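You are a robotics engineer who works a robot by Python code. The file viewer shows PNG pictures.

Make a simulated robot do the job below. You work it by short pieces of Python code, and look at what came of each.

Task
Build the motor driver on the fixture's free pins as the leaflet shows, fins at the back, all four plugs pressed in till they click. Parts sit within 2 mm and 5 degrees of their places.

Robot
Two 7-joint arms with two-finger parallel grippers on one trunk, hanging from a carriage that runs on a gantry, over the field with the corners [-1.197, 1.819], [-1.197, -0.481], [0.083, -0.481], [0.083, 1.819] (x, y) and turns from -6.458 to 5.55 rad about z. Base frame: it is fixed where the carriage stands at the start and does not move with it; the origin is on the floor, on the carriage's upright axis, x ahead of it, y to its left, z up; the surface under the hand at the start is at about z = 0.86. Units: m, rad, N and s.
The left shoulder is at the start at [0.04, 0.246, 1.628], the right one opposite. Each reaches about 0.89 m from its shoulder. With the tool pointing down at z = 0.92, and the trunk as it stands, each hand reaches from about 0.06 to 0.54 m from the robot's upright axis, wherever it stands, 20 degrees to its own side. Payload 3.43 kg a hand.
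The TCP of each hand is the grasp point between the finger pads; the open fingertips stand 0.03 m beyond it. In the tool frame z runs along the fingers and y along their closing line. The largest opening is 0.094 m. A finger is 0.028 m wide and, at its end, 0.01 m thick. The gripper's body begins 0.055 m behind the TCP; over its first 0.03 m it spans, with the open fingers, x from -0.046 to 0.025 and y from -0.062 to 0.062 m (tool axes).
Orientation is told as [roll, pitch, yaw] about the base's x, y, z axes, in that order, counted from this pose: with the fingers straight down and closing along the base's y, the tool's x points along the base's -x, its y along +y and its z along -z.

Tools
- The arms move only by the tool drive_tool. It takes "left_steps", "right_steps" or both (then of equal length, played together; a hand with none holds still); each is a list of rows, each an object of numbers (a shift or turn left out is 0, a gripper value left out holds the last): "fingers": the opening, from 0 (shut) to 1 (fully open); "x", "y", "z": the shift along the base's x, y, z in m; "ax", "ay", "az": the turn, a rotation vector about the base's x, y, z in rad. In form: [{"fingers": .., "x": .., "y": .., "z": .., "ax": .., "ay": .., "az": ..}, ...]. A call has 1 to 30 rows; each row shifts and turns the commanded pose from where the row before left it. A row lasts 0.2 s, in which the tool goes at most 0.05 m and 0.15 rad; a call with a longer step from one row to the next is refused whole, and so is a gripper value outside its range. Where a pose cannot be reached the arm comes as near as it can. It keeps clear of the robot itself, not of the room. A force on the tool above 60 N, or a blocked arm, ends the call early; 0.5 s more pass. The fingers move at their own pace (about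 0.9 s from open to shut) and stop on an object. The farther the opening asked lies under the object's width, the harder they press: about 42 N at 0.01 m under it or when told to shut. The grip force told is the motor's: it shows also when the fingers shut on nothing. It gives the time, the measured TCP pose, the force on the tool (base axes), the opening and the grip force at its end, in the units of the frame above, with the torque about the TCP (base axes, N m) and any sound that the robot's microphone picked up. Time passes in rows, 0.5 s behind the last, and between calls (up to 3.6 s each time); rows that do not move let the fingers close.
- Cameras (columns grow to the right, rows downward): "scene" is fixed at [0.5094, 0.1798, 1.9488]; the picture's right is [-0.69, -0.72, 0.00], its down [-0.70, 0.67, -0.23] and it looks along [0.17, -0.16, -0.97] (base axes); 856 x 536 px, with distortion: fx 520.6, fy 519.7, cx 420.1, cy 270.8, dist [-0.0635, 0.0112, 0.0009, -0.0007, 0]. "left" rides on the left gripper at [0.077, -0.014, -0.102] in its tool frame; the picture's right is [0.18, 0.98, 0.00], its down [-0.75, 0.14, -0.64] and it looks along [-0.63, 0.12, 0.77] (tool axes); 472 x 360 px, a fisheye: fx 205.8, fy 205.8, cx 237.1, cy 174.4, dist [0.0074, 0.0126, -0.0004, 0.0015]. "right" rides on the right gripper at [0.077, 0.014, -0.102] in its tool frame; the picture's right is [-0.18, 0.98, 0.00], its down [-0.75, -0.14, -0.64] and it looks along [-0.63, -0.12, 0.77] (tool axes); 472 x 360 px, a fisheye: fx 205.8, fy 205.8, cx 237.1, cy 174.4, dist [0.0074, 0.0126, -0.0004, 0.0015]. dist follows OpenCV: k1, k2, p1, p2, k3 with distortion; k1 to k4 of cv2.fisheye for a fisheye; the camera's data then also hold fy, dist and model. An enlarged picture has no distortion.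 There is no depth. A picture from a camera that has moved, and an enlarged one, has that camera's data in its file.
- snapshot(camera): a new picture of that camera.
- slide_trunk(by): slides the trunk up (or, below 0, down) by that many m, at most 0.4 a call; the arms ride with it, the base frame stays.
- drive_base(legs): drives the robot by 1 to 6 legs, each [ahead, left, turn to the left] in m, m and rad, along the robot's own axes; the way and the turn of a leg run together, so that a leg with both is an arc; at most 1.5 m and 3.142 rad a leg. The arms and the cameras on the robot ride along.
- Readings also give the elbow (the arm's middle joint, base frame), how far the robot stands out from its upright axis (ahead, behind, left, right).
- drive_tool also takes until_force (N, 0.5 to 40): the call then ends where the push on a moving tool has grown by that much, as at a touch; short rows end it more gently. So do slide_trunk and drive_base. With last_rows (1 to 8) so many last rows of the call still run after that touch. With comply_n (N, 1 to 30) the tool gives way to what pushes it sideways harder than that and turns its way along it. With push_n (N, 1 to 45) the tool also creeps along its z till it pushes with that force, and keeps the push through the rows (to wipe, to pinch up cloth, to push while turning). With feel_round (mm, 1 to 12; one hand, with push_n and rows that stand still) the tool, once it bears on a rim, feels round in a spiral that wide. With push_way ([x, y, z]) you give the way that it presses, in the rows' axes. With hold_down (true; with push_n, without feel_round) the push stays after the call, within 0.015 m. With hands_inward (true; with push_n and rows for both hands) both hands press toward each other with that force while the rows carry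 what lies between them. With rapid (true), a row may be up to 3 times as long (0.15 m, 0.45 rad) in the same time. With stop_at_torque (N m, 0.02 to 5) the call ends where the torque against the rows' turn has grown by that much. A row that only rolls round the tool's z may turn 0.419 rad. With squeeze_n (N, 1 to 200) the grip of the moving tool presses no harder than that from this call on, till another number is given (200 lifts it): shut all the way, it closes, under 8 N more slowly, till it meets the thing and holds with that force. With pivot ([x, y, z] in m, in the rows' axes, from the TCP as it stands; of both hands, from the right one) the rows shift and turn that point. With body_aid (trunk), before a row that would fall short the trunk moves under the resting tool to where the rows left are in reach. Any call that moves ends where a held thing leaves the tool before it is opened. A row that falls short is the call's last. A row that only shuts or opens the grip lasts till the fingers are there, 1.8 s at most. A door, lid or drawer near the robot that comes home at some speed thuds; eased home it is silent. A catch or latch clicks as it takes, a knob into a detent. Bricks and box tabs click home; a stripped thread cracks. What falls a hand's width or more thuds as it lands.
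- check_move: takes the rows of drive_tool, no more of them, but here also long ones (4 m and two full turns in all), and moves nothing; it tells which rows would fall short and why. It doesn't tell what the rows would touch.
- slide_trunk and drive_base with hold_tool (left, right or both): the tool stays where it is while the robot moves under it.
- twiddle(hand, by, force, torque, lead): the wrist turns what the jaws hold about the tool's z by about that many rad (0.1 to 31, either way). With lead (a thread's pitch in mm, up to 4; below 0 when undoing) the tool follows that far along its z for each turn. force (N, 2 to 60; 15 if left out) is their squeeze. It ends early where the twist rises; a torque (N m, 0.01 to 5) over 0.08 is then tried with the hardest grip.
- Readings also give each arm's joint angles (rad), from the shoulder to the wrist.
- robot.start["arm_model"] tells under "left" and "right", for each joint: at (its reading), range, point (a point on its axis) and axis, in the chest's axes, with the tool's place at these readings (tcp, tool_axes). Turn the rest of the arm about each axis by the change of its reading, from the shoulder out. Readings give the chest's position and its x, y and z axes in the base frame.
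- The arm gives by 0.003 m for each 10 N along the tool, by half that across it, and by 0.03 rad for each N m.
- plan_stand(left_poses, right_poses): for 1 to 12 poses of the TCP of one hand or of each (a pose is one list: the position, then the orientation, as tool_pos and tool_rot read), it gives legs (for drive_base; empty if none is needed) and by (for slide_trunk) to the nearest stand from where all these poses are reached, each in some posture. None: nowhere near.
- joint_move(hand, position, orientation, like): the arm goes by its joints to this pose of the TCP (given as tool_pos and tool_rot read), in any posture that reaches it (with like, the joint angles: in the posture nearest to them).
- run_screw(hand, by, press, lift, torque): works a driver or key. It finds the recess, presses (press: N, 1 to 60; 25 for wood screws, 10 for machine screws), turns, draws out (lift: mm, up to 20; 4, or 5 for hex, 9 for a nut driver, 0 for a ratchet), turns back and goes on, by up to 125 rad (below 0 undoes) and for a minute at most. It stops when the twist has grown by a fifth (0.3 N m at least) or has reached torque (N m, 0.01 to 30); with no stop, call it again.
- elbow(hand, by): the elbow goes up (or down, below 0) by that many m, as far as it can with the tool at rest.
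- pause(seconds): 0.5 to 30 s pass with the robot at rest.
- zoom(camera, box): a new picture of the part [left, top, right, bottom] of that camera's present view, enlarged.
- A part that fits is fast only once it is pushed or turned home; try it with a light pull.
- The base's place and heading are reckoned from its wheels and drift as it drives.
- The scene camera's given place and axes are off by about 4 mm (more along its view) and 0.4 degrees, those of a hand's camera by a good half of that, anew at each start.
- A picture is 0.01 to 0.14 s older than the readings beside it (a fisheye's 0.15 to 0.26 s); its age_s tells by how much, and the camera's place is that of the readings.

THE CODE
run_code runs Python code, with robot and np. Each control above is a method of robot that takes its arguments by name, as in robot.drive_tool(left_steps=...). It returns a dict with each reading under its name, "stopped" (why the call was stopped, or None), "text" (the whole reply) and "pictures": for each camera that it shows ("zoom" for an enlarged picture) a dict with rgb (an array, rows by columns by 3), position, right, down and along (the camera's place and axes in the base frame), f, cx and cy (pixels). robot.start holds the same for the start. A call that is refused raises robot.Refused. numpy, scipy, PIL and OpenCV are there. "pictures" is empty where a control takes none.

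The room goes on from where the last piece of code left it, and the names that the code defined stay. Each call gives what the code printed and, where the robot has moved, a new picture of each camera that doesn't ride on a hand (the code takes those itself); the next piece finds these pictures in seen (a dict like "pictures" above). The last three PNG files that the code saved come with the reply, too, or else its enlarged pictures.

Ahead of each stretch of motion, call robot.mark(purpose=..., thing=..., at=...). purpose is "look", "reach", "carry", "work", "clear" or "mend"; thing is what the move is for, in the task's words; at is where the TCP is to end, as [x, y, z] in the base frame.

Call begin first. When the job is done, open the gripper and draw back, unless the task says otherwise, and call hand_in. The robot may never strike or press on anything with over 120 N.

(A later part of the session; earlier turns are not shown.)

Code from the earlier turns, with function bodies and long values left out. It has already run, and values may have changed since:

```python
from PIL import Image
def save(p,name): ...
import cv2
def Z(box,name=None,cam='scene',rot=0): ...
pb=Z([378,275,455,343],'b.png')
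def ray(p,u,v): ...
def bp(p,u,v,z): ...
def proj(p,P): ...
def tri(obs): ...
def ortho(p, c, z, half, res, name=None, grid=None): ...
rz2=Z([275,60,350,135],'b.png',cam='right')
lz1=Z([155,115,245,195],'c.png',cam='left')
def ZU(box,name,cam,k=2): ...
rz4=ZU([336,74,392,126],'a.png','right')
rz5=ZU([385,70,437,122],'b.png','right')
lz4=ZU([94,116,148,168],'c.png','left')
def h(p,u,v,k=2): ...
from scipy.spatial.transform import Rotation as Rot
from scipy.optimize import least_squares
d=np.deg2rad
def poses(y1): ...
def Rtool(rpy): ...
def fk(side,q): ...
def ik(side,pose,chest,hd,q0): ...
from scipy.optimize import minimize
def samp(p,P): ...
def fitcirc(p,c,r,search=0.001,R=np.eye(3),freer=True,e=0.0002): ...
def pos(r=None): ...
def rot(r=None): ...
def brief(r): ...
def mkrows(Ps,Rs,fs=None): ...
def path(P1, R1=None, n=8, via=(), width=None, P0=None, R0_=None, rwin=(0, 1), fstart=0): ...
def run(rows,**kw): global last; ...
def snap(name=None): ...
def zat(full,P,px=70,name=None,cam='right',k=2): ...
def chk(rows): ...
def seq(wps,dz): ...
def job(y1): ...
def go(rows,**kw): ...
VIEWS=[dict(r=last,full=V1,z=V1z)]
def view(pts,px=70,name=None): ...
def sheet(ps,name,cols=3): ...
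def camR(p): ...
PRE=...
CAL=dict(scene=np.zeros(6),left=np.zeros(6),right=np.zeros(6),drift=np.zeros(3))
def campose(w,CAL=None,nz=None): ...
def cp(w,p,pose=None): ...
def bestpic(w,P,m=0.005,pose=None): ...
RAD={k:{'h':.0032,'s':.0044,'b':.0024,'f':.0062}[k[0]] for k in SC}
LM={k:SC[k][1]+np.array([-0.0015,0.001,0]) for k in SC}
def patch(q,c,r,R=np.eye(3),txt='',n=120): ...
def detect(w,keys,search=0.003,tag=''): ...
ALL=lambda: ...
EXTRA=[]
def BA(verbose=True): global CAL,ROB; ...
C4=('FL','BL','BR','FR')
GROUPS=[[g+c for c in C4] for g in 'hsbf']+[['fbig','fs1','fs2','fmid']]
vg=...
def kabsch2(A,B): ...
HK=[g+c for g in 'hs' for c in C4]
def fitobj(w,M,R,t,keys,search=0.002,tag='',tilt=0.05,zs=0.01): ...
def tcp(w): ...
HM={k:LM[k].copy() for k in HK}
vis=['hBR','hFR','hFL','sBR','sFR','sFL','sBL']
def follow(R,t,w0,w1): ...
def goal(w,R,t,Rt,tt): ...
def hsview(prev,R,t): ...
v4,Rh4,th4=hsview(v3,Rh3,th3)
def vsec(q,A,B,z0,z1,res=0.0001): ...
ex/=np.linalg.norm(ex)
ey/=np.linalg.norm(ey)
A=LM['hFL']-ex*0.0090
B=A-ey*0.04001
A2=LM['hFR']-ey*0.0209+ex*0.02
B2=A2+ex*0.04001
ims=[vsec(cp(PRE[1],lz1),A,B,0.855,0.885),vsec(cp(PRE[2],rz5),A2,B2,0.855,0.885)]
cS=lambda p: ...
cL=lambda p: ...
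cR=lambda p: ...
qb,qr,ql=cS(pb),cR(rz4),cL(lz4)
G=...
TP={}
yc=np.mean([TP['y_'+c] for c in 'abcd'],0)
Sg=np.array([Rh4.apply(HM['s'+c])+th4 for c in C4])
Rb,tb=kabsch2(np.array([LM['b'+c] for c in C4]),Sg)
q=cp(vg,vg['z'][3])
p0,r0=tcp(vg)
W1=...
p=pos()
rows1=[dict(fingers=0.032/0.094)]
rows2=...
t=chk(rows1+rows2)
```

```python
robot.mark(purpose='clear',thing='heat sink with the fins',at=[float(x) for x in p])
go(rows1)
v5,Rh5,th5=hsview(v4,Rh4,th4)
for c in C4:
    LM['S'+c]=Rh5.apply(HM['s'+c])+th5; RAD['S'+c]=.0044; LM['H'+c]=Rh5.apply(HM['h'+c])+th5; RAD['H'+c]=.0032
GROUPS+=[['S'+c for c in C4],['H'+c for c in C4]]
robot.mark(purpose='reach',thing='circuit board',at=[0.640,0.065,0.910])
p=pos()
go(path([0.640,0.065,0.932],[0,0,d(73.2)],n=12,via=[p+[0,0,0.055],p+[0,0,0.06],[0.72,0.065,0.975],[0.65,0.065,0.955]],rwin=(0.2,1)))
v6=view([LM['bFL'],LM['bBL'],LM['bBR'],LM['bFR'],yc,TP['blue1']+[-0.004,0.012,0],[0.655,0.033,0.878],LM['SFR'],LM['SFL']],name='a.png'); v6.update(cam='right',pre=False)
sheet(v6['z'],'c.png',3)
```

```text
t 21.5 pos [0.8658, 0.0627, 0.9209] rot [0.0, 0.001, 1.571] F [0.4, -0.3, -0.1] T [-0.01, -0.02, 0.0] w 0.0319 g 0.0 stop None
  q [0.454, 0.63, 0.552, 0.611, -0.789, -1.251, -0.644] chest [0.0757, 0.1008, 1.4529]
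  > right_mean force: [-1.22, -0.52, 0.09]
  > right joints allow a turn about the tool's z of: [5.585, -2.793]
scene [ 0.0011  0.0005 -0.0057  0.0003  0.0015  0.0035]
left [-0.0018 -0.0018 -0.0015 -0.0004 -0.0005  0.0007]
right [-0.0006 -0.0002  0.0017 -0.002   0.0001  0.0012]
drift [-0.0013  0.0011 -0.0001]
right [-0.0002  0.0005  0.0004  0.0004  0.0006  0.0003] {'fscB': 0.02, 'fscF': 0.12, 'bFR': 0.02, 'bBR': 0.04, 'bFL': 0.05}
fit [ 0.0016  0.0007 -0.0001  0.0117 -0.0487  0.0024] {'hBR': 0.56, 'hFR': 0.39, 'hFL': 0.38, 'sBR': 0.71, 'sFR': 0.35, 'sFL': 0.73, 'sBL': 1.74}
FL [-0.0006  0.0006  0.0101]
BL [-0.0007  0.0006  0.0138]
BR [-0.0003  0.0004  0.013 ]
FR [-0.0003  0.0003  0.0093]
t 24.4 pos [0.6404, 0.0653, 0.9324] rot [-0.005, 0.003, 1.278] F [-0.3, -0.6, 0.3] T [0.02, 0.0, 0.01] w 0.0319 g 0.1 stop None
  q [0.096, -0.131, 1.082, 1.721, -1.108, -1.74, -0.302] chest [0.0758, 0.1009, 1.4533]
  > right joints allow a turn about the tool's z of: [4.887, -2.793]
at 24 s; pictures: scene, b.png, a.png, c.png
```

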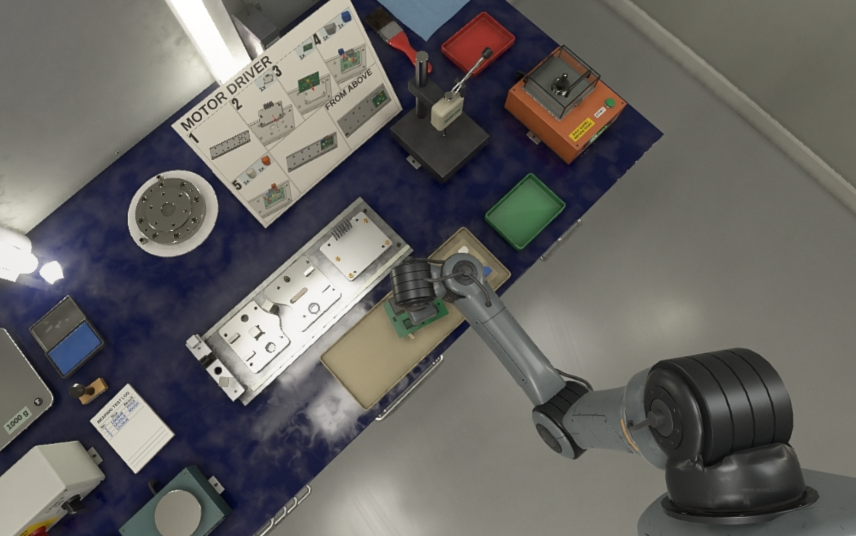

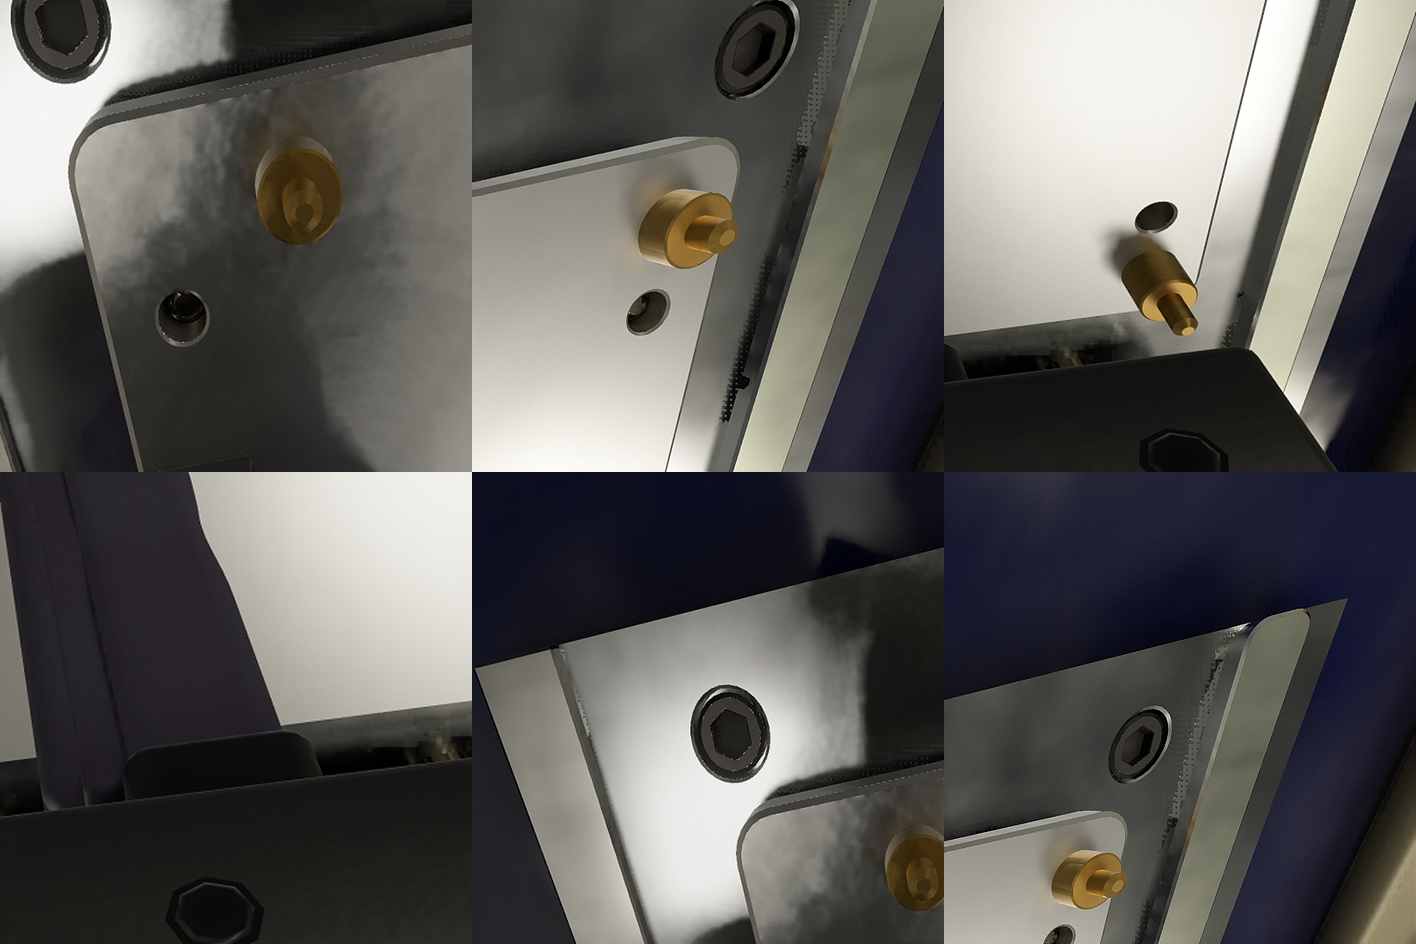

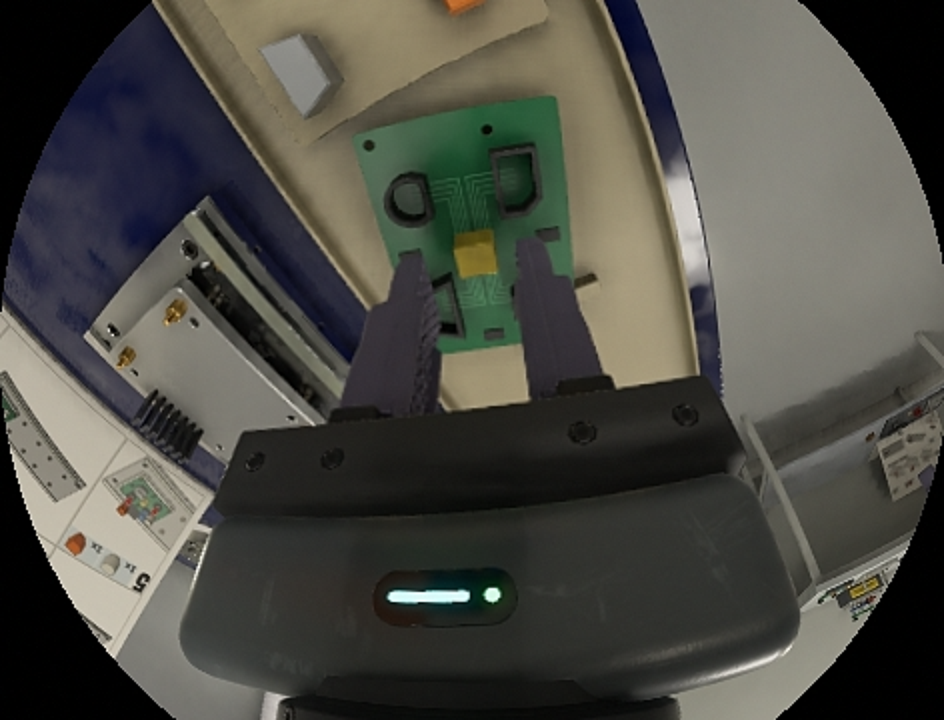

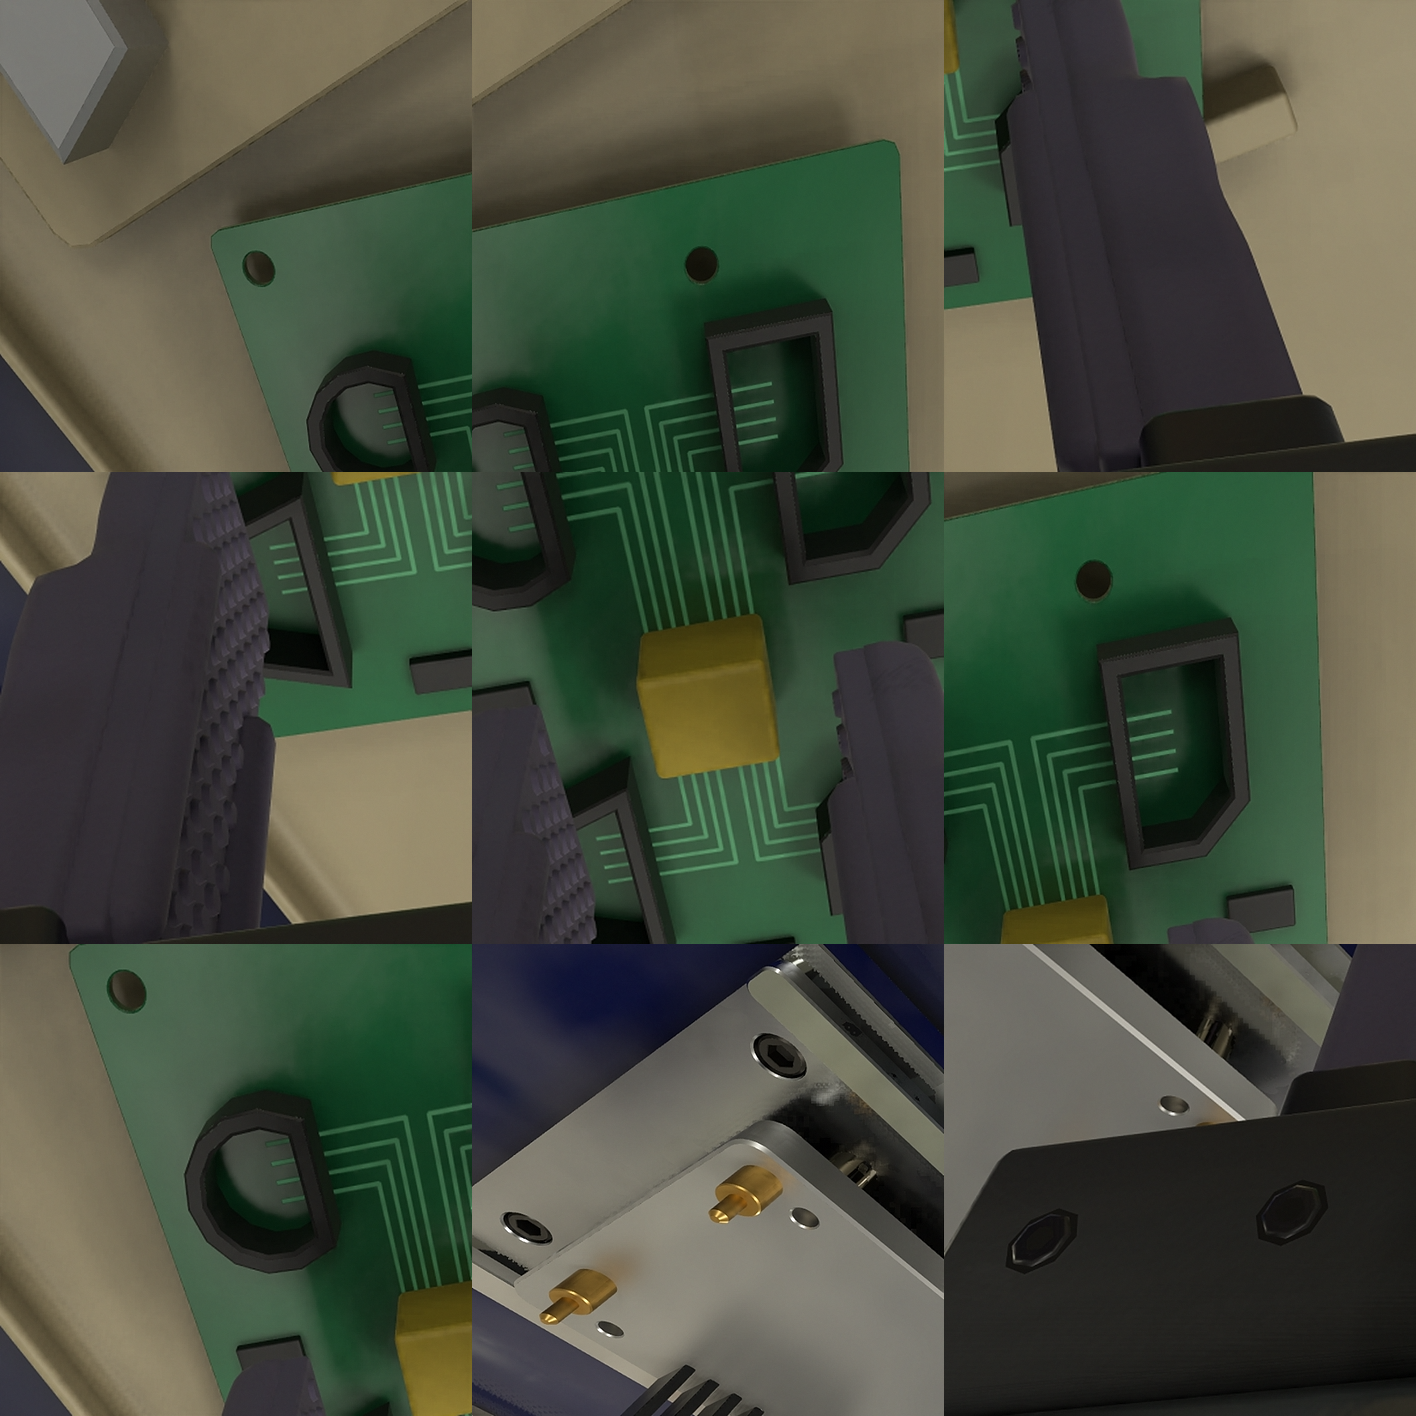

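```python
vis2=[k for k in vis if k!='sBL']
Rh5,th5,_=fitobj(v5,HM,Rh4,th4,vis2)
for c in C4:
    LM['S'+c]=Rh5.apply(HM['s'+c])+th5; LM['H'+c]=Rh5.apply(HM['h'+c])+th5
ph2=Z([312,203,400,287],None)
s0=PRE[0]; zold=s0['z']; s0['z']=[ph2]
ims=detect(s0,[g+c for g in 'HS' for c in C4],0.0015,'s'); s0['z']=zold
ims+=detect(v5,[k[0].upper()+k[1:] for k in vis2],0.001,'5')
ims+=detect(v6,['bFL','bBL','SFR','SBR','HFR','HFL','fscF','fscB'],0.002,'6')
for P in ([0.66,-0.033,0.884],[0.597,-0.03,0.884]): v6['z'].append(zat(v6['full'],P))
def rigid(k1,k2,s=0.00005):
    def fn(C,L):
        A=np.array([L[k] for k in k1]); B=np.array([L[k] for k in k2]); R,t=kabsch2(A,B); return ((R.apply(A)+t-B)/s).ravel()
    return fn
EXTRA.append(rigid(HK,[k[0].upper()+k[1:] for k in HK]))
BA(2); sheet(ims,'a.png',11)
for c in C4: print(c,LM['H'+c]-LM['f'+c],LM['S'+c],LM['b'+c])
def orthoR(q,c,yaw,half,res):
    hx,hy=half; g1=hx-np.arange(int(round(2*hx/res))+1)*res; g2=hy-np.arange(int(round(2*hy/res))+1)*res; X,Y=np.meshgrid(g1,g2,indexing='ij')
    P=np.stack([X,Y,0*X],-1)@Rot.from_rotvec([0,0,yaw]).as_matrix().T+c
    return np.ascontiguousarray(np.clip(255*(samp(q,P)/255)**0.6,0,255).astype(np.uint8))
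Rb,tb=kabsch2(np.array([LM['b'+c] for c in C4]),np.array([LM['S'+c] for c in C4]))
e=LM['bFL']-LM['bFR']; byaw=np.arctan2(e[1],e[0])-np.pi/2; print(np.rad2deg(byaw),np.rad2deg(Rb.as_rotvec()))
bo=np.r_[yc[:2],LM['bFL'][2]]
Image.fromarray(orthoR(cS(pb),bo+[0,0,.009],byaw,(0.042,0.06),0.0001)).save('b.png')
sheet([orthoR(cp(v6,v6['z'][i]),bo+Rot.from_rotvec([0,0,byaw]).apply(c),byaw,(0.02,0.02),0.0001) for i,c in ((5,[0.022,0.026,.009]),(6,[-0.02,0.026,.009]),(4,[0,0,.016]))],'c.png',3)
```

```text
fit [ 0.0001 -0.0002  0.0003  0.0012 -0.0109 -0.0006] {'hBR': 0.08, 'hFR': 0.08, 'hFL': 0.08, 'sBR': 0.13, 'sFR': 0.06, 'sFL': 0.1}
scene [-0.0014  0.0061 -0.0055  0.0053  0.0045  0.0027]
left [-0.0024 -0.0023 -0.0019 -0.0005 -0.0008  0.0004]
right [-0.0012 -0.0004  0.0012 -0.0019  0.0008  0.0009]
drift [-0.0001  0.0008  0.0003]
right [ 0.0001  0.0004  0.0003  0.0007  0.0021 -0.0004] {'fscB': 0.07, 'fscF': 0.26, 'bFR': 0.08, 'bBR': 0.08, 'bFL': 0.02, 'HBR': 0.13, 'HFR': 0.04, 'HFL': 0.04, 'SBR': 0.07, 'SFR': 0.03, 'SFL': 0.1}
right [-0.0009  0.0005 -0.0001 -0.0001  0.0003  0.0025] {'bFL': 0.08, 'bBL': 0.01, 'SFR': 0.26, 'SBR': 0.37, 'HFR': 0.12, 'HFL': 0.04, 'fscF': 0.05, 'fscB': 0.13}
FL [0.0003 0.0003 0.0103] [0.7829 0.1154 0.8938] [0.6568 0.0051 0.8711]
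BL [0.0001 0.0003 0.0103] [0.829  0.1114 0.8938] [0.6137 0.0221 0.8711]
BR [0.0001 0.0003 0.0103] [0.8509 0.0112 0.8937] [0.6214 0.1244 0.8711]
FR [0.0002 0.0003 0.0103] [0.7829 0.0113 0.8937] [0.6866 0.1049 0.8711]
-196.6618949428503 [   0.        0.     -163.3706]
at 24 s; pictures: a.png, b.png, c.png
```

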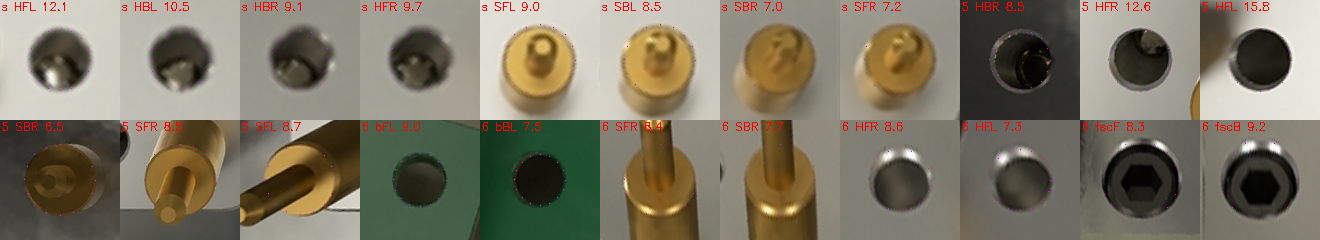

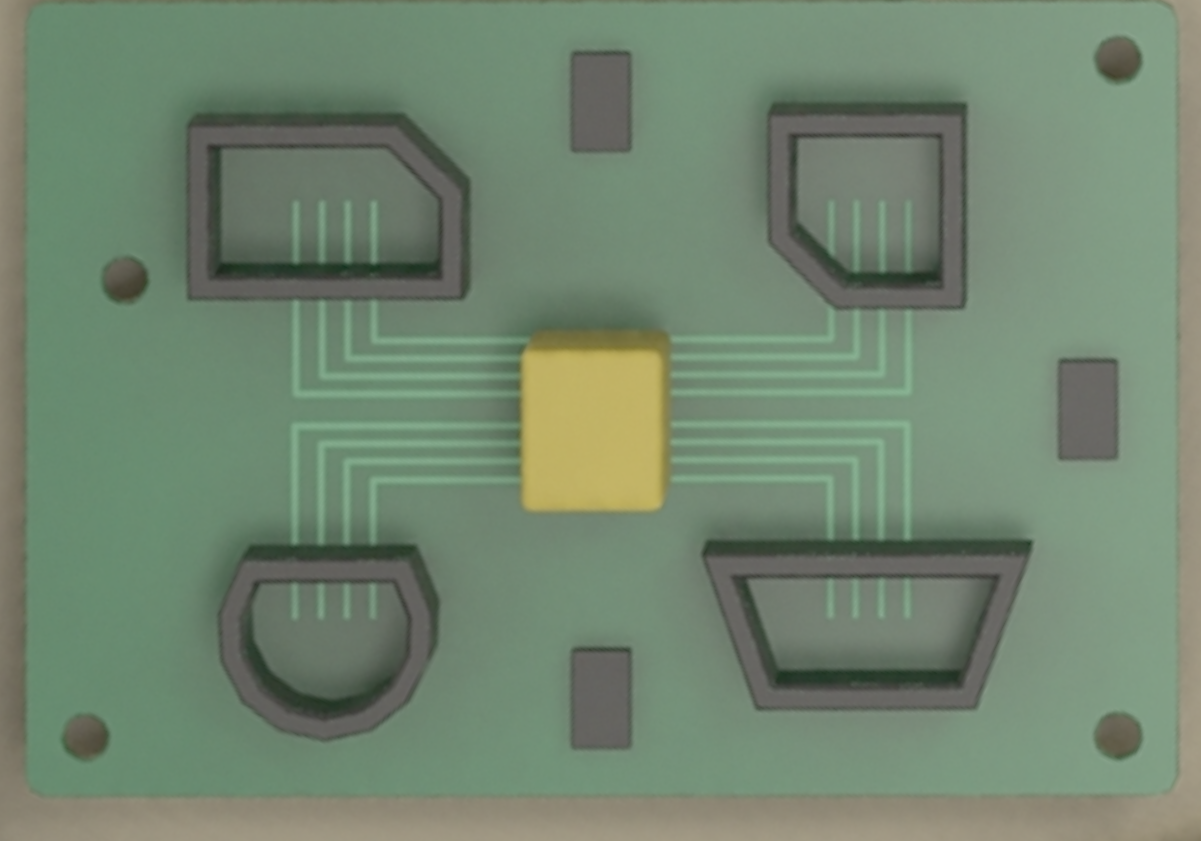

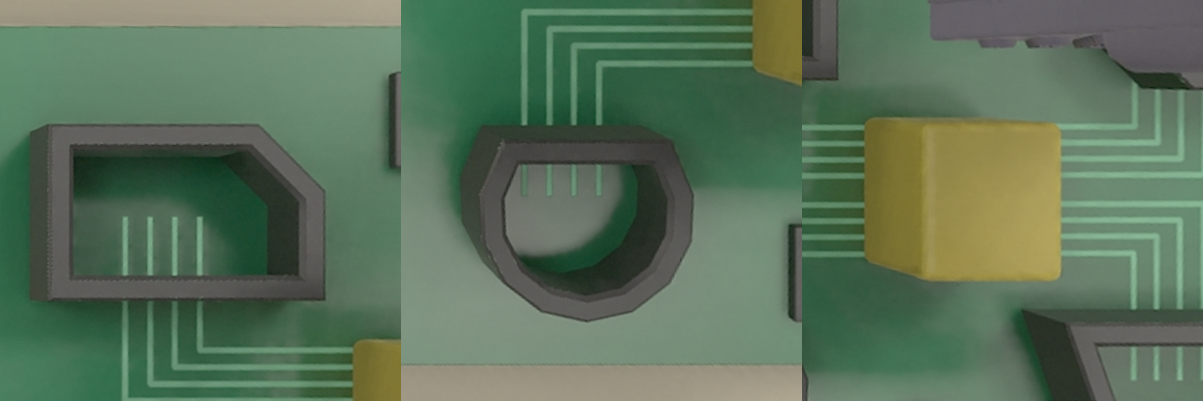

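```python
for k in ('SFR','SBR'): v6['obs'].pop(k,None)
def inset(P,w):
    P=np.array(P); n=len(P); c=P.mean(0); L=[]
    for i in range(n):
        a,b=P[i],P[(i+1)%n]; t=(b-a)/np.linalg.norm(b-a); m=np.array([-t[1],t[0]]); m*=np.sign((c-a)@m); L.append((m,m@a+w))
    return np.array([np.linalg.solve([L[i-1][0],L[i][0]],[L[i-1][1],L[i][1]]) for i in range(n)])
a0=np.arctan2(0.0083,0.0071); an=np.linspace(a0,2*np.pi-a0,11)
OUT=dict(blue=[(.0295,.0412),(.0295,.0200),(.0230,.0135),(.0121,.0135),(.0121,.0412)],
 orange=[(.0306,-.0168),(.0306,-.0362),(.0111,-.0362),(.0111,-.0236),(.0179,-.0168)],
 grey=[(-.0133,-.0102),(-.0133,-.0427),(-.029,-.0375),(-.029,-.0154)],
 white=[(-.0213+.0108*np.cos(a),.0274+.0108*np.sin(a)) for a in an])
OUT={k:np.array(o) for k,o in OUT.items()}; OUT['white'][[0,-1]]=[(-.014,.0358),(-.014,.0190)]
CEN={k:(o.min(0)+o.max(0))/2 for k,o in OUT.items()}; SH={k:OUT[k]-CEN[k] for k in OUT}
def edgepts(P,step=0.0006,trim=0.0007):
    pts=[];ns=[];ids=[]; c=P.mean(0)
    for i in range(len(P)):
        a,b=P[i],P[(i+1)%len(P)]; L=np.linalg.norm(b-a); t=(b-a)/L; m=np.array([-t[1],t[0]]); m*=-np.sign((c-a)@m)
        for s in np.arange(trim,L-trim,step): pts.append(a+t*s); ns.append(m); ids.append(i)
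    return np.c_[np.array(pts),np.zeros(len(pts))],np.c_[np.array(ns),np.zeros(len(pts))],np.array(ids)
def fitpoly(q,polys,c,yaw,search=0.001,e=0.00015,freeyaw=True,zs=None):
    E=[edgepts(P) for P in polys]
    if zs is not None: E=[(a+[0,0,z],b,i) for (a,b,i),z in zip(E,zs)]
    X=np.vstack([a[0] for a in E]); N=np.vstack([a[1] for a in E]); c=np.array(c,float)
    def sc(x):
        R=Rot.from_rotvec([0,0,yaw+(x[2]*0.05 if freeyaw else 0)]).as_matrix(); P=X@R.T+c+[x[0]*1e-3,x[1]*1e-3,0]; M=N@R.T
        g=np.linalg.norm(np.log(samp(q,P+M*e)+15)-np.log(samp(q,P-M*e)+15),axis=-1); return -np.mean(np.sqrt(g))
    g=np.arange(-search*1e3,search*1e3+.01,0.2); best=min(((sc([x,y,0]),x,y) for x in g for y in g)); x0=np.array([best[1],best[2],0.])
    s=minimize(sc,x0,method='Nelder-Mead',options=dict(initial_simplex=x0+np.r_[np.zeros((1,3)),np.eye(3)*.12],xatol=.005))
    return c+[s.x[0]*1e-3,s.x[1]*1e-3,0],yaw+(s.x[2]*0.05 if freeyaw else 0),-s.fun
def ppatch(q,polys,c,yaw,txt='',hw=0.02,res=0.0001):
    im=orthoR(q,c,yaw,(hw,hw),res)
    for P in polys:
        for x in edgepts(P,0.0012,0.0)[0]: cv2.circle(im,(int(round((hw-x[1])/res)),int(round((hw-x[0])/res))),1,(255,0,255),-1)
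    cv2.putText(im,txt,(2,14),0,0.5,(255,0,0),1); return im
RING={k:[SH[k],inset(SH[k],0.0022)] for k in SH}
def detsock(w,pref,names,yaw,search=0.001,tag='',store=True):
    out=[]; w.setdefault('obs',{})
    for n in names:
        k=pref+n; q=bestpic(w,LM[k],0.012)
        if q is None: continue
        c,y,s=fitpoly(q,RING[n],LM[k],yaw,search,freeyaw=False); o,R=campose(w); dv=R.T@(c-o)
        if store: w['obs'][k]=dv/np.linalg.norm(dv)
        out.append(ppatch(q,RING[n],c,y,'%s %s %.2f'%(tag,k,s)))
    return out
for n in SH: LM['k'+n]=bo+Rot.from_rotvec([0,0,byaw]).apply(np.r_[CEN[n],.009])
GROUPS.append(['k'+n for n in SH])
ims=detsock(PRE[0],'k',SH,byaw,tag='s')+detsock(PRE[2],'k',SH,byaw,tag='r')+detsock(PRE[1],'k',['blue','white'],byaw,tag='l')+detsock(v6,'k',['blue','white'],byaw,tag='6')
sheet(ims,'a.png',4); BA(1)
for n in SH: print(n,LM['k'+n],[ (w['cam'],round(float(np.linalg.norm(np.cross(campose(w)[1].T@(LM['k'+n]-campose(w)[0]),w['obs']['k'+n])))*1000,2)) for w in ALL() if 'k'+n in w.get('obs',{})])
Rk,tk=kabsch2(np.array([np.r_[CEN[n],.009] for n in SH]),np.array([LM['k'+n] for n in SH]))
blk=Rk.apply([-0.0002,0.0008,0.009])+tk; p0,r0=tcp(v6); print(blk,LM['bFL'],p0,r0.as_euler('xyz'),Rk.as_rotvec())
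```

```text
scene [-0.0015  0.0058 -0.0053  0.0051  0.0045  0.0026]
left [-0.0026 -0.002  -0.002   0.     -0.0003  0.0001]
right [-0.0013 -0.0006  0.0012 -0.0023  0.0008  0.001 ]
drift [-0.0002  0.001   0.0001]
right [-0.0008  0.0004 -0.0003  0.0009 -0.0002  0.0026] {'bFL': 0.04, 'bBL': 0.05, 'HFR': 0.13, 'HFL': 0.06, 'fscF': 0.05, 'fscB': 0.08, 'kblue': 0.11, 'kwhite': 0.12}
blue [0.6121 0.0445 0.8801] [('scene', 0.15), ('left', 0.1), ('right', 0.18), ('right', 0.11)]
orange [0.6277 0.0962 0.8801] [('scene', 0.03), ('right', 0.14)]
grey [0.6681 0.0842 0.8801] [('scene', 0.02), ('right', 0.15)]
white [0.6543 0.0319 0.8801] [('scene', 0.07), ('left', 0.15), ('right', 0.03), ('right', 0.12)]
[0.64   0.064  0.8801] [0.6569 0.0051 0.871 ] [0.6396 0.0657 0.9321] [-0.005   0.0021  1.2806] [0.     0.     2.8503]
at 24 s; pictures: a.png
```

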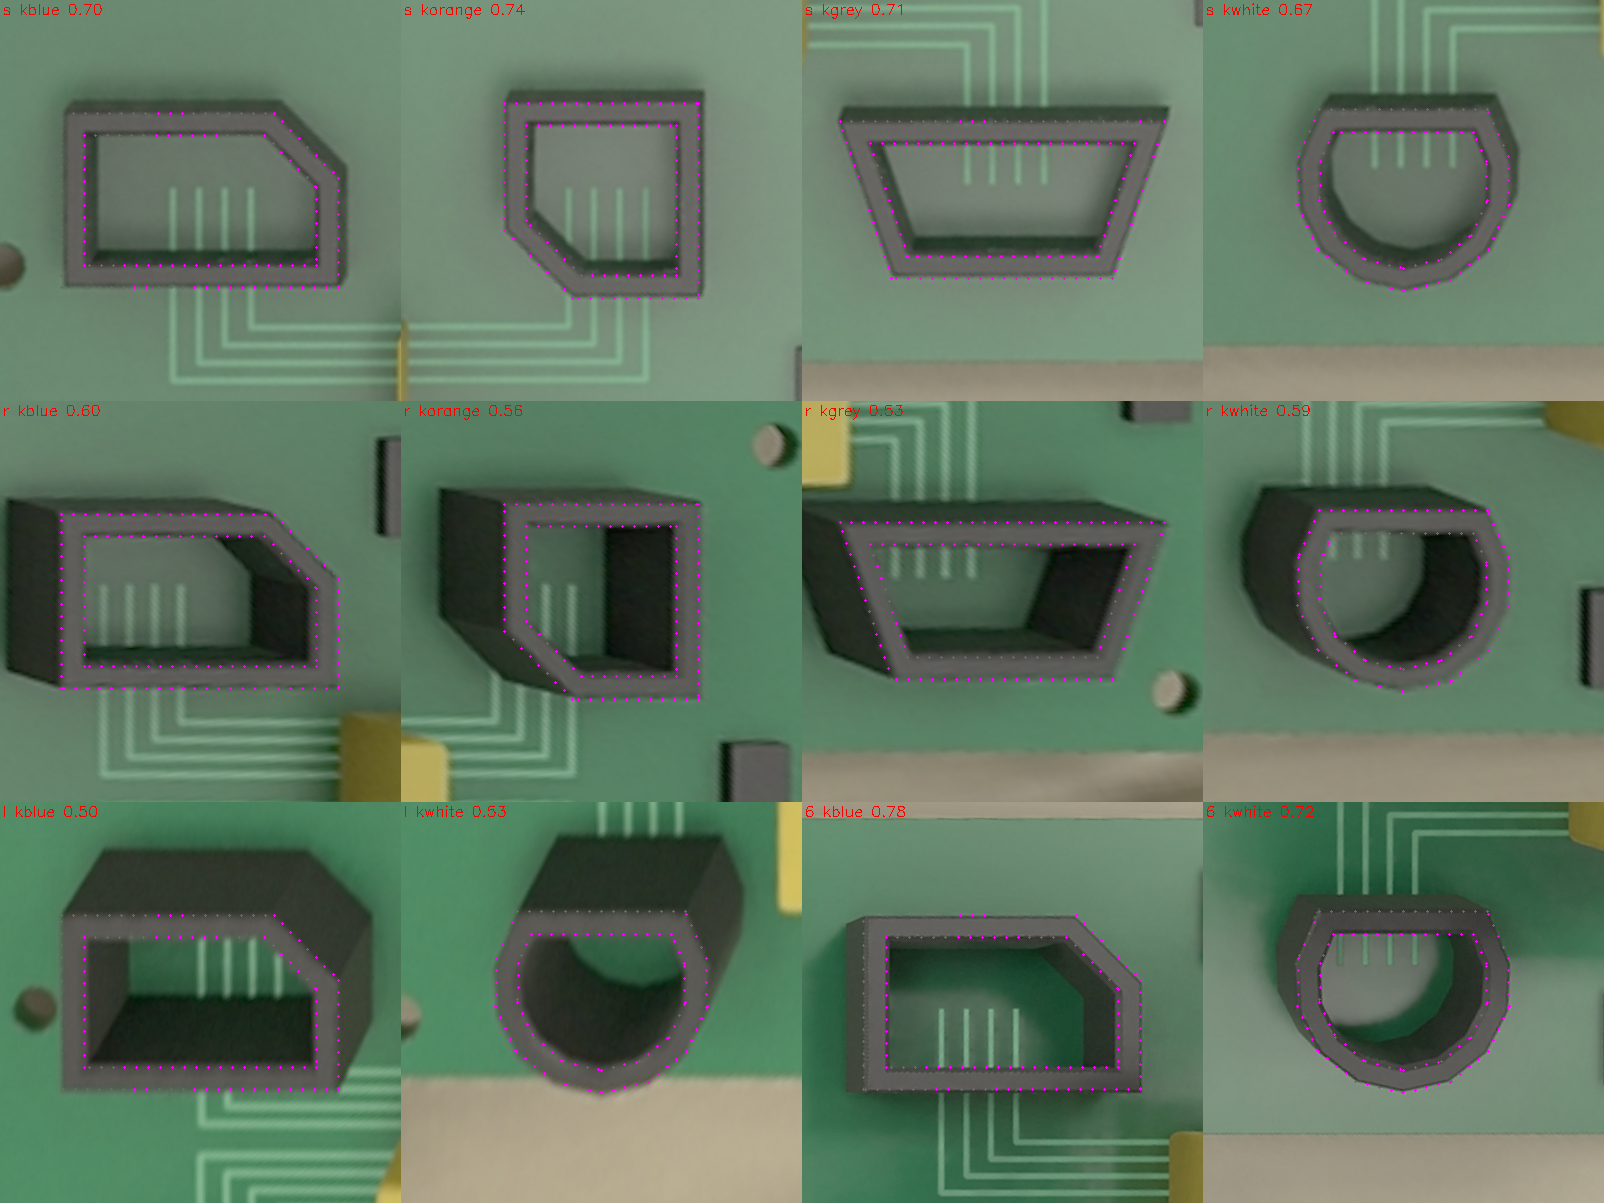

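```python
yw=Rk.as_rotvec()[2]-np.pi/2; Rg_=Rot.from_rotvec([0,0,yw]); FO=np.array([0,-0.0008,0])
Pg=blk-Rg_.apply(FO)+[0,0,0.0303]; print(Pg)
go(path(Pg,Rg_,n=5,via=[Pg+[0,0,0.014]],P0=p0,R0_=r0)+[dict(fingers=0.0)])
v7=view([LM['bFL'],LM['bBL'],LM['kblue'],LM['kwhite'],blk,LM['HFR']],name='a.png'); v7.update(cam='right',pre=False)
sheet(v7['z'],'c.png',3)
for P in ([0.66,-0.033,0.884],LM['HFL']): v7['z'].append(zat(v7['full'],P))
```

```text
[0.6393 0.0642 0.9104]
t 26.2 pos [0.6415, 0.064, 0.9139] rot [0.0, 0.001, 1.282] F [-1.9, -0.1, 11.4] T [-0.02, 0.02, 0.12] w 0.0149 g 42.0 stop None
  q [0.049, -0.082, 1.026, 1.66, -1.094, -1.667, -0.26] chest [0.0762, 0.1008, 1.4533]
  > right joints allow a turn about the tool's z of: [5.061, -2.967]
at 26 s; pictures: scene, a.png, c.png
```

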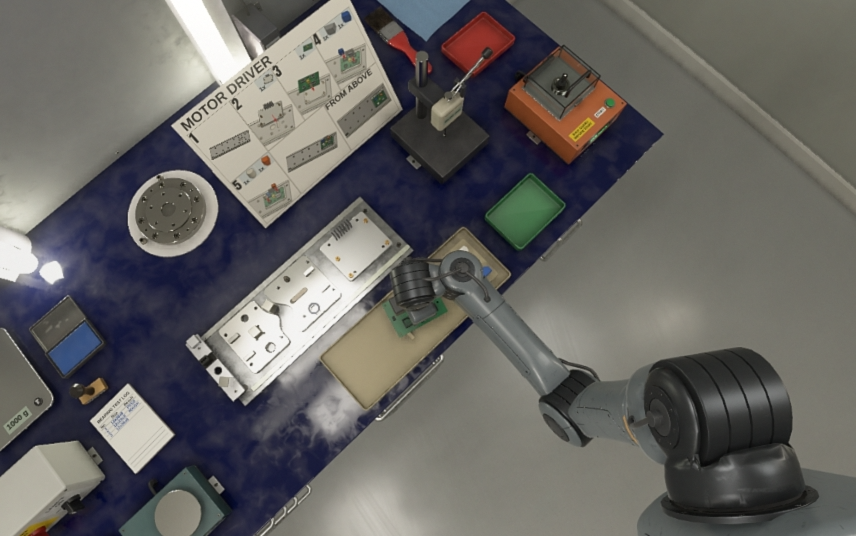

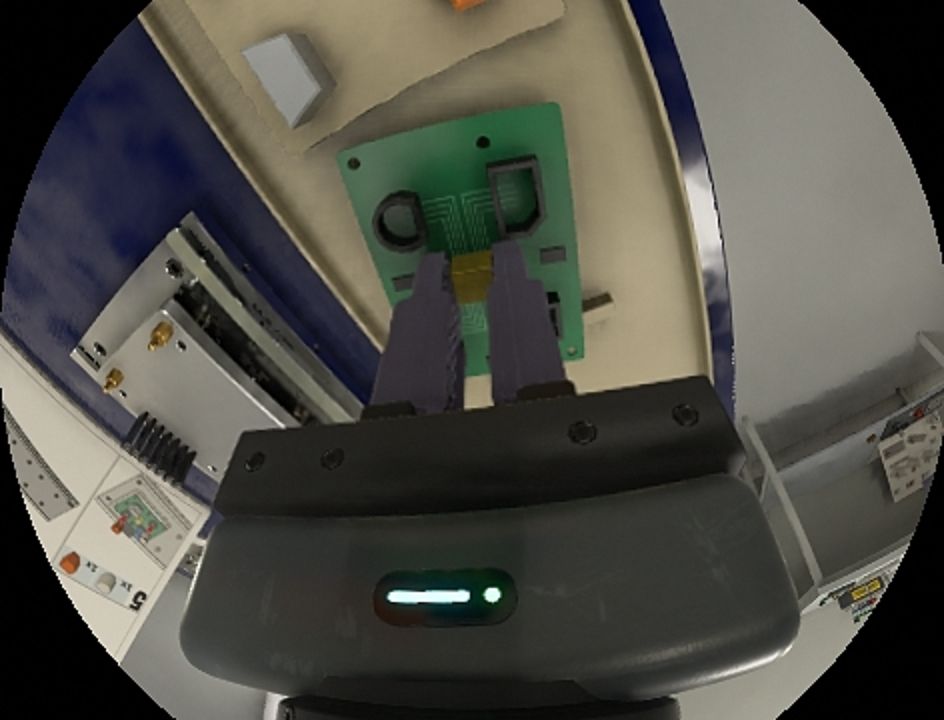

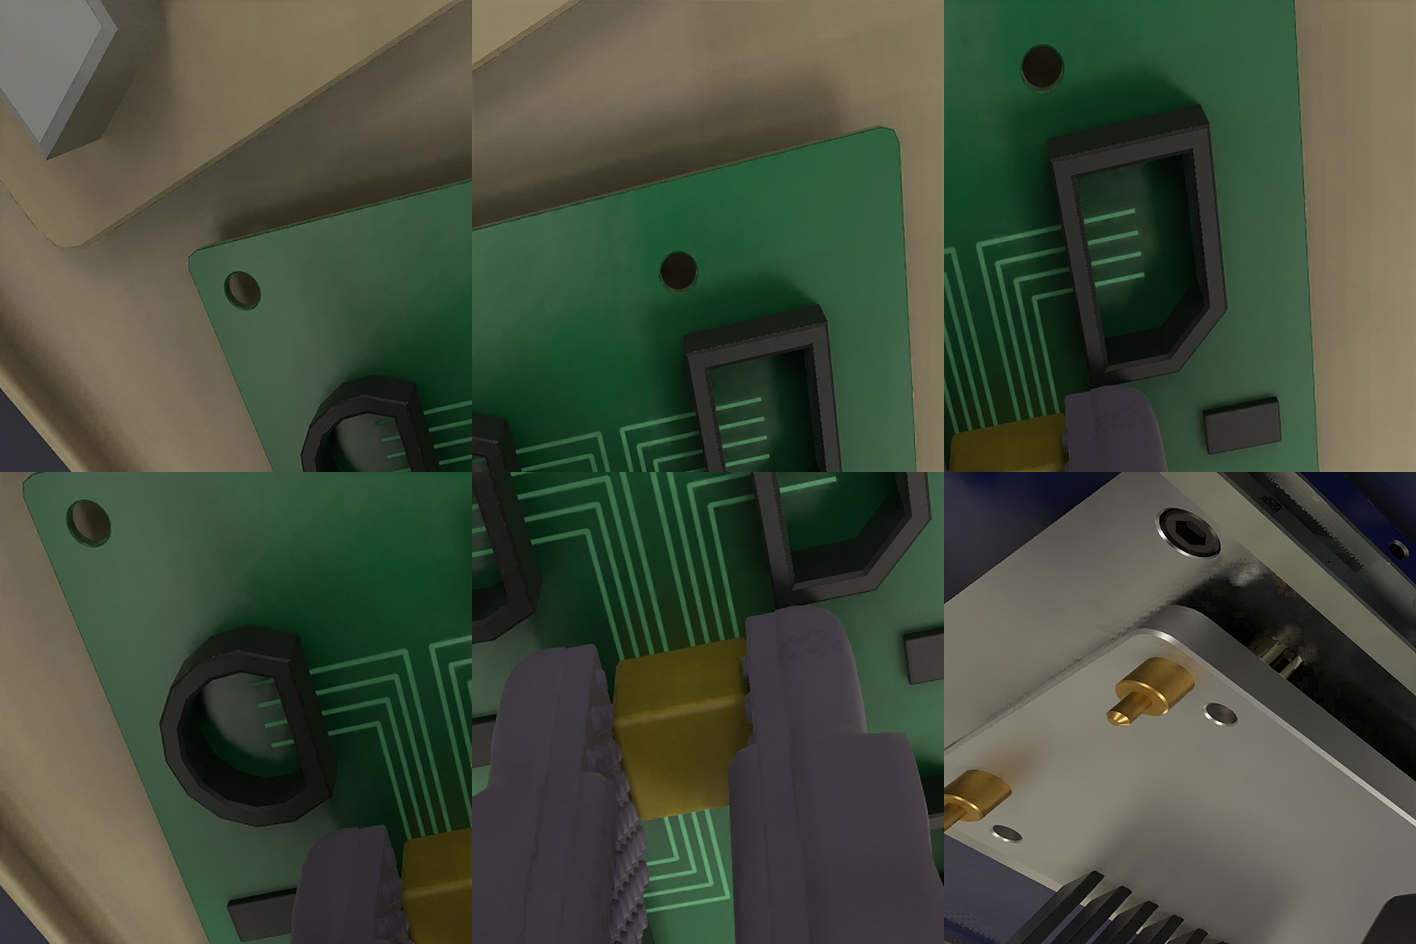

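```python
ims=detect(v7,['HFR','HBR','fscF'],0.002,'7')
BK=['bFL','bBL','bBR','bFR']+['k'+n for n in SH]; BM={k:LM[k].copy() for k in BK}
def handray(w,p,u,v):
    o,dd=ray(cp(w,p),u,v); p0,r0=tcp(w)
    if w.get('pre'):
        D=Rot.from_rotvec([0,0,CAL['drift'][2]]); p0=D.apply(p0)+np.r_[CAL['drift'][:2],0]; r0=D*r0
    return r0.inv().apply(o-p0),r0.inv().apply(dd)
A=np.zeros((3,3));b=np.zeros(3); cr=[]; rays=[]
for w,p,u,vv,wd in ((PRE[2],rz2,128,364.5,.0939),(v6,v6['z'][4],362,182,.0319),(v7,v7['z'][4],274,145,.0149),(VIEWS[2],VIEWS[2]['z'][3],386,179,.0358)):
    o,dd=handray(w,p,u,vv); o=o-[0,wd/2,0]; M=np.eye(3)-np.outer(dd,dd); A+=M;b+=M@o; rays.append((o,dd))
    im=cv2.resize(cv2.getRectSubPix(p['rgb'],(41,41),(u,vv)),None,fx=8,fy=8,interpolation=cv2.INTER_CUBIC); cv2.circle(im,(164,164),2,(255,0,0),-1); cr.append(im)
P=np.linalg.solve(A,b); print(P,[np.linalg.norm(np.cross(P-o,dd)) for o,dd in rays]); sheet(cr,'a.png',4)
def fitboard(w,R,t,holes,socks,search=0.002,tag='',tilt=0.05,zs=0.01):
    o,Rc=campose(w); D=[];ks=[];im=[]; yw=byaw+R.as_euler('xyz')[2]
    for k in holes+['k'+n for n in socks]:
        P=R.apply(BM[k])+t; q=bestpic(w,P,0.012 if k[0]=='k' else .004)
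        if q is None: continue
        if k[0]=='k': c,y,s=fitpoly(q,RING[k[1:]],P,yw,search); im.append(cv2.resize(ppatch(q,RING[k[1:]],c,y,k),(240,240)))
        else: c,r,s=fitcirc(q,P,RAD[k],search); im.append(patch(q,c,r,txt='%s %s %.1f'%(tag,k,s),n=240))
        D.append((c-o)/np.linalg.norm(c-o)); ks.append(k)
    D=np.array(D); X=R.apply(np.array([BM[k] for k in ks]))+t; m=X.mean(0)
    def e(x):
        Y=Rot.from_rotvec(x[3:]).apply(X-m)+m+x[:3]-o; return Y-D*np.linalg.norm(Y,axis=1,keepdims=True)
    s=least_squares(lambda x:np.r_[e(x).ravel()/.0001,x[3:5]/tilt,x[2]/zs],np.zeros(6),x_scale=1e-3); dR=Rot.from_rotvec(s.x[3:])
    print('fit',s.x,dict(zip(ks,np.round(np.linalg.norm(e(s.x),axis=1)*1000,2).tolist())))
    return dR*R,dR.apply(t-m)+m+s.x[:3],im
v7['z'].append(zat(v7['full'],LM['bBR']))
BA(1); BM={k:LM[k].copy() for k in BK}
R7,t7,im=fitboard(v7,Rot.identity(),np.zeros(3),['bFL','bBL','bBR'],['blue','white']); sheet(im,'b.png',5)
print(tcp(v7)[0],LM['kblue'])
ZU([205,110,265,170],'c.png','right');
```

```text
[-0.0143 -0.001  -0.0301] [np.float64(0.0005163975444563907), np.float64(0.0005515495980808607), np.float64(0.00029263713735377776), np.float64(0.000810221679087891)]
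scene [-0.0018  0.0061 -0.0053  0.0054  0.0049  0.0025]
left [-0.0027 -0.002  -0.002   0.0001 -0.0004  0.0001]
right [-0.0014 -0.0006  0.0012 -0.0023  0.001   0.0011]
drift [0.0001 0.001  0.0002]
right [-0.0002 -0.     -0.0004  0.0006  0.0006 -0.0006] {'HFR': 0.06, 'HBR': 0.0, 'fscF': 0.07}
fit [ 0.0012 -0.0005 -0.0005 -0.0035  0.0648 -0.0082] {'bFL': 0.54, 'bBL': 0.98, 'bBR': 0.11, 'kblue': 0.54, 'kwhite': 0.83}
[0.6413 0.064  0.9135] [0.6123 0.0444 0.8802]
at 26 s; pictures: a.png, b.png, c.png
```

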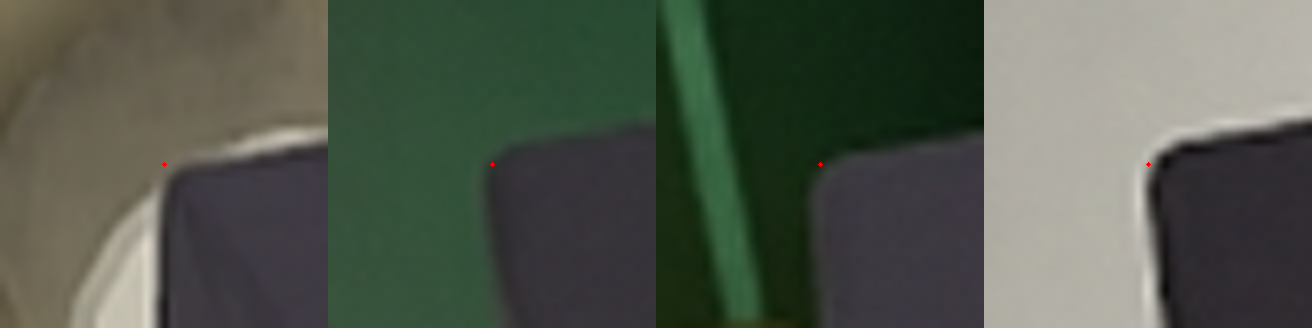

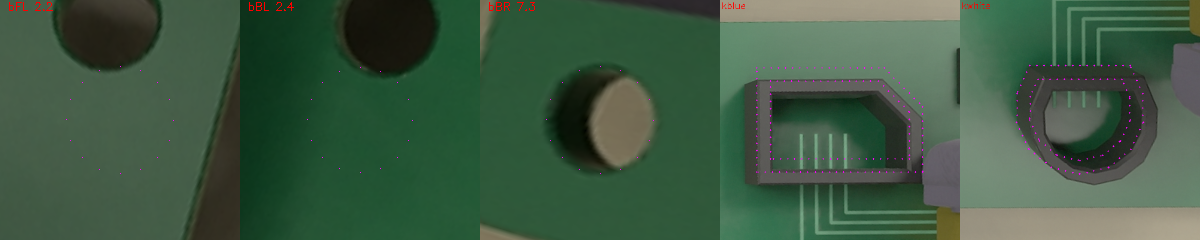

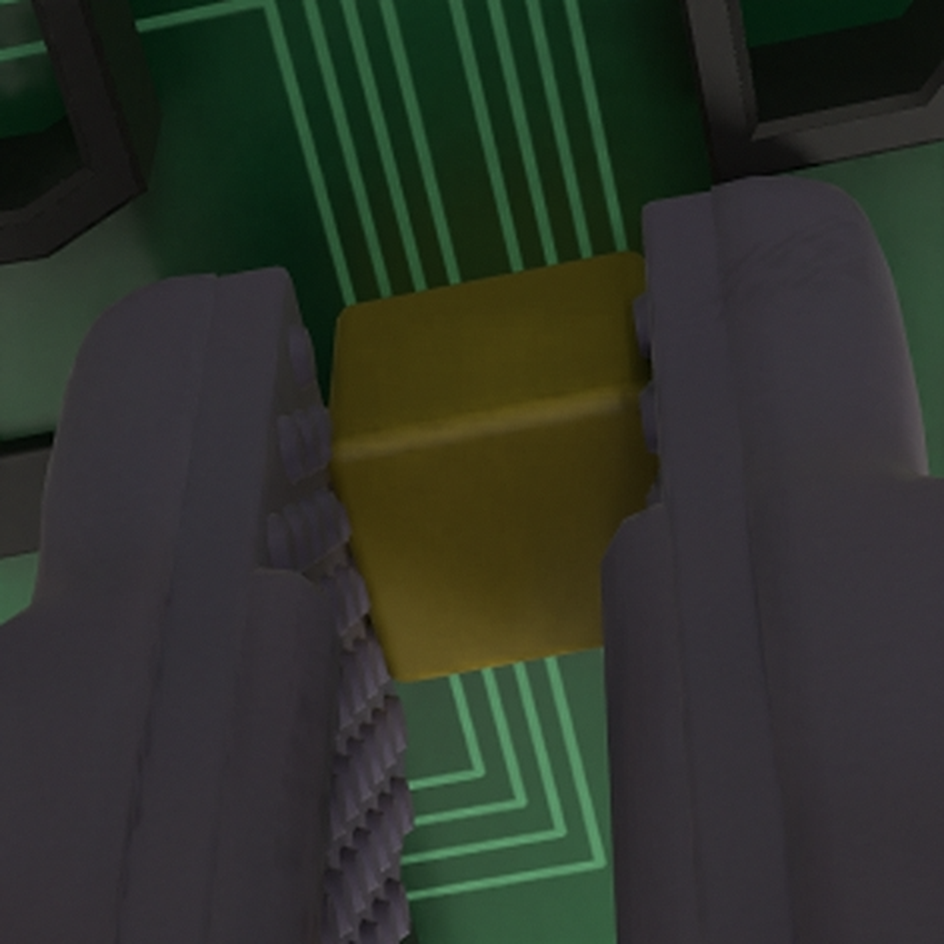

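```python
R7,t7,im=fitboard(v7,Rot.identity(),np.array([0.002,0,0]),['bFL','bBL','bBR'],[],search=0.0056,tilt=0.005,zs=0.0005)
R7,t7,im=fitboard(v7,R7,t7,['bFL','bBL','bBR'],['blue','white'],search=0.002,tilt=0.2)
R7,t7,im=fitboard(v7,R7,t7,['bFL','bBL','bBR'],['blue','white'],search=0.0006,tilt=0.2); sheet(im,'b.png',5)
print(np.rad2deg(R7.as_rotvec()), R7.apply(blk)+t7-blk)
for k in BK: print(k,R7.apply(BM[k])+t7-BM[k])
ps=Z([378,268,470,345],'a.png')
```

```text
fit [ 0.0015 -0.0006 -0.      0.0032  0.      0.0272] {'bFL': 0.05, 'bBL': 0.06, 'bBR': 0.02}
fit [-0.     -0.      0.0001 -0.0002 -0.0035 -0.0005] {'bFL': 0.05, 'bBL': 0.08, 'bBR': 0.01, 'kblue': 0.07, 'kwhite': 0.03}
fit [-0.     -0.      0.     -0.      0.0002 -0.    ] {'bFL': 0.05, 'bBL': 0.08, 'bBR': 0.01, 'kblue': 0.07, 'kwhite': 0.03}
[ 0.1685 -0.1863  1.5271] [ 0.0031 -0.0004  0.0001]
bFL [0.0047 0.0001 0.    ]
bBL [ 0.0042 -0.0011 -0.0001]
bBR [ 0.0015 -0.0009  0.0002]
bFR [0.002  0.0009 0.0004]
kblue [ 0.0036 -0.0011 -0.    ]
korange [ 0.0022 -0.0007  0.0002]
kgrey [0.0025 0.0003 0.0003]
kwhite [ 0.0039 -0.      0.0001]
at 26 s; pictures: b.png, a.png
```

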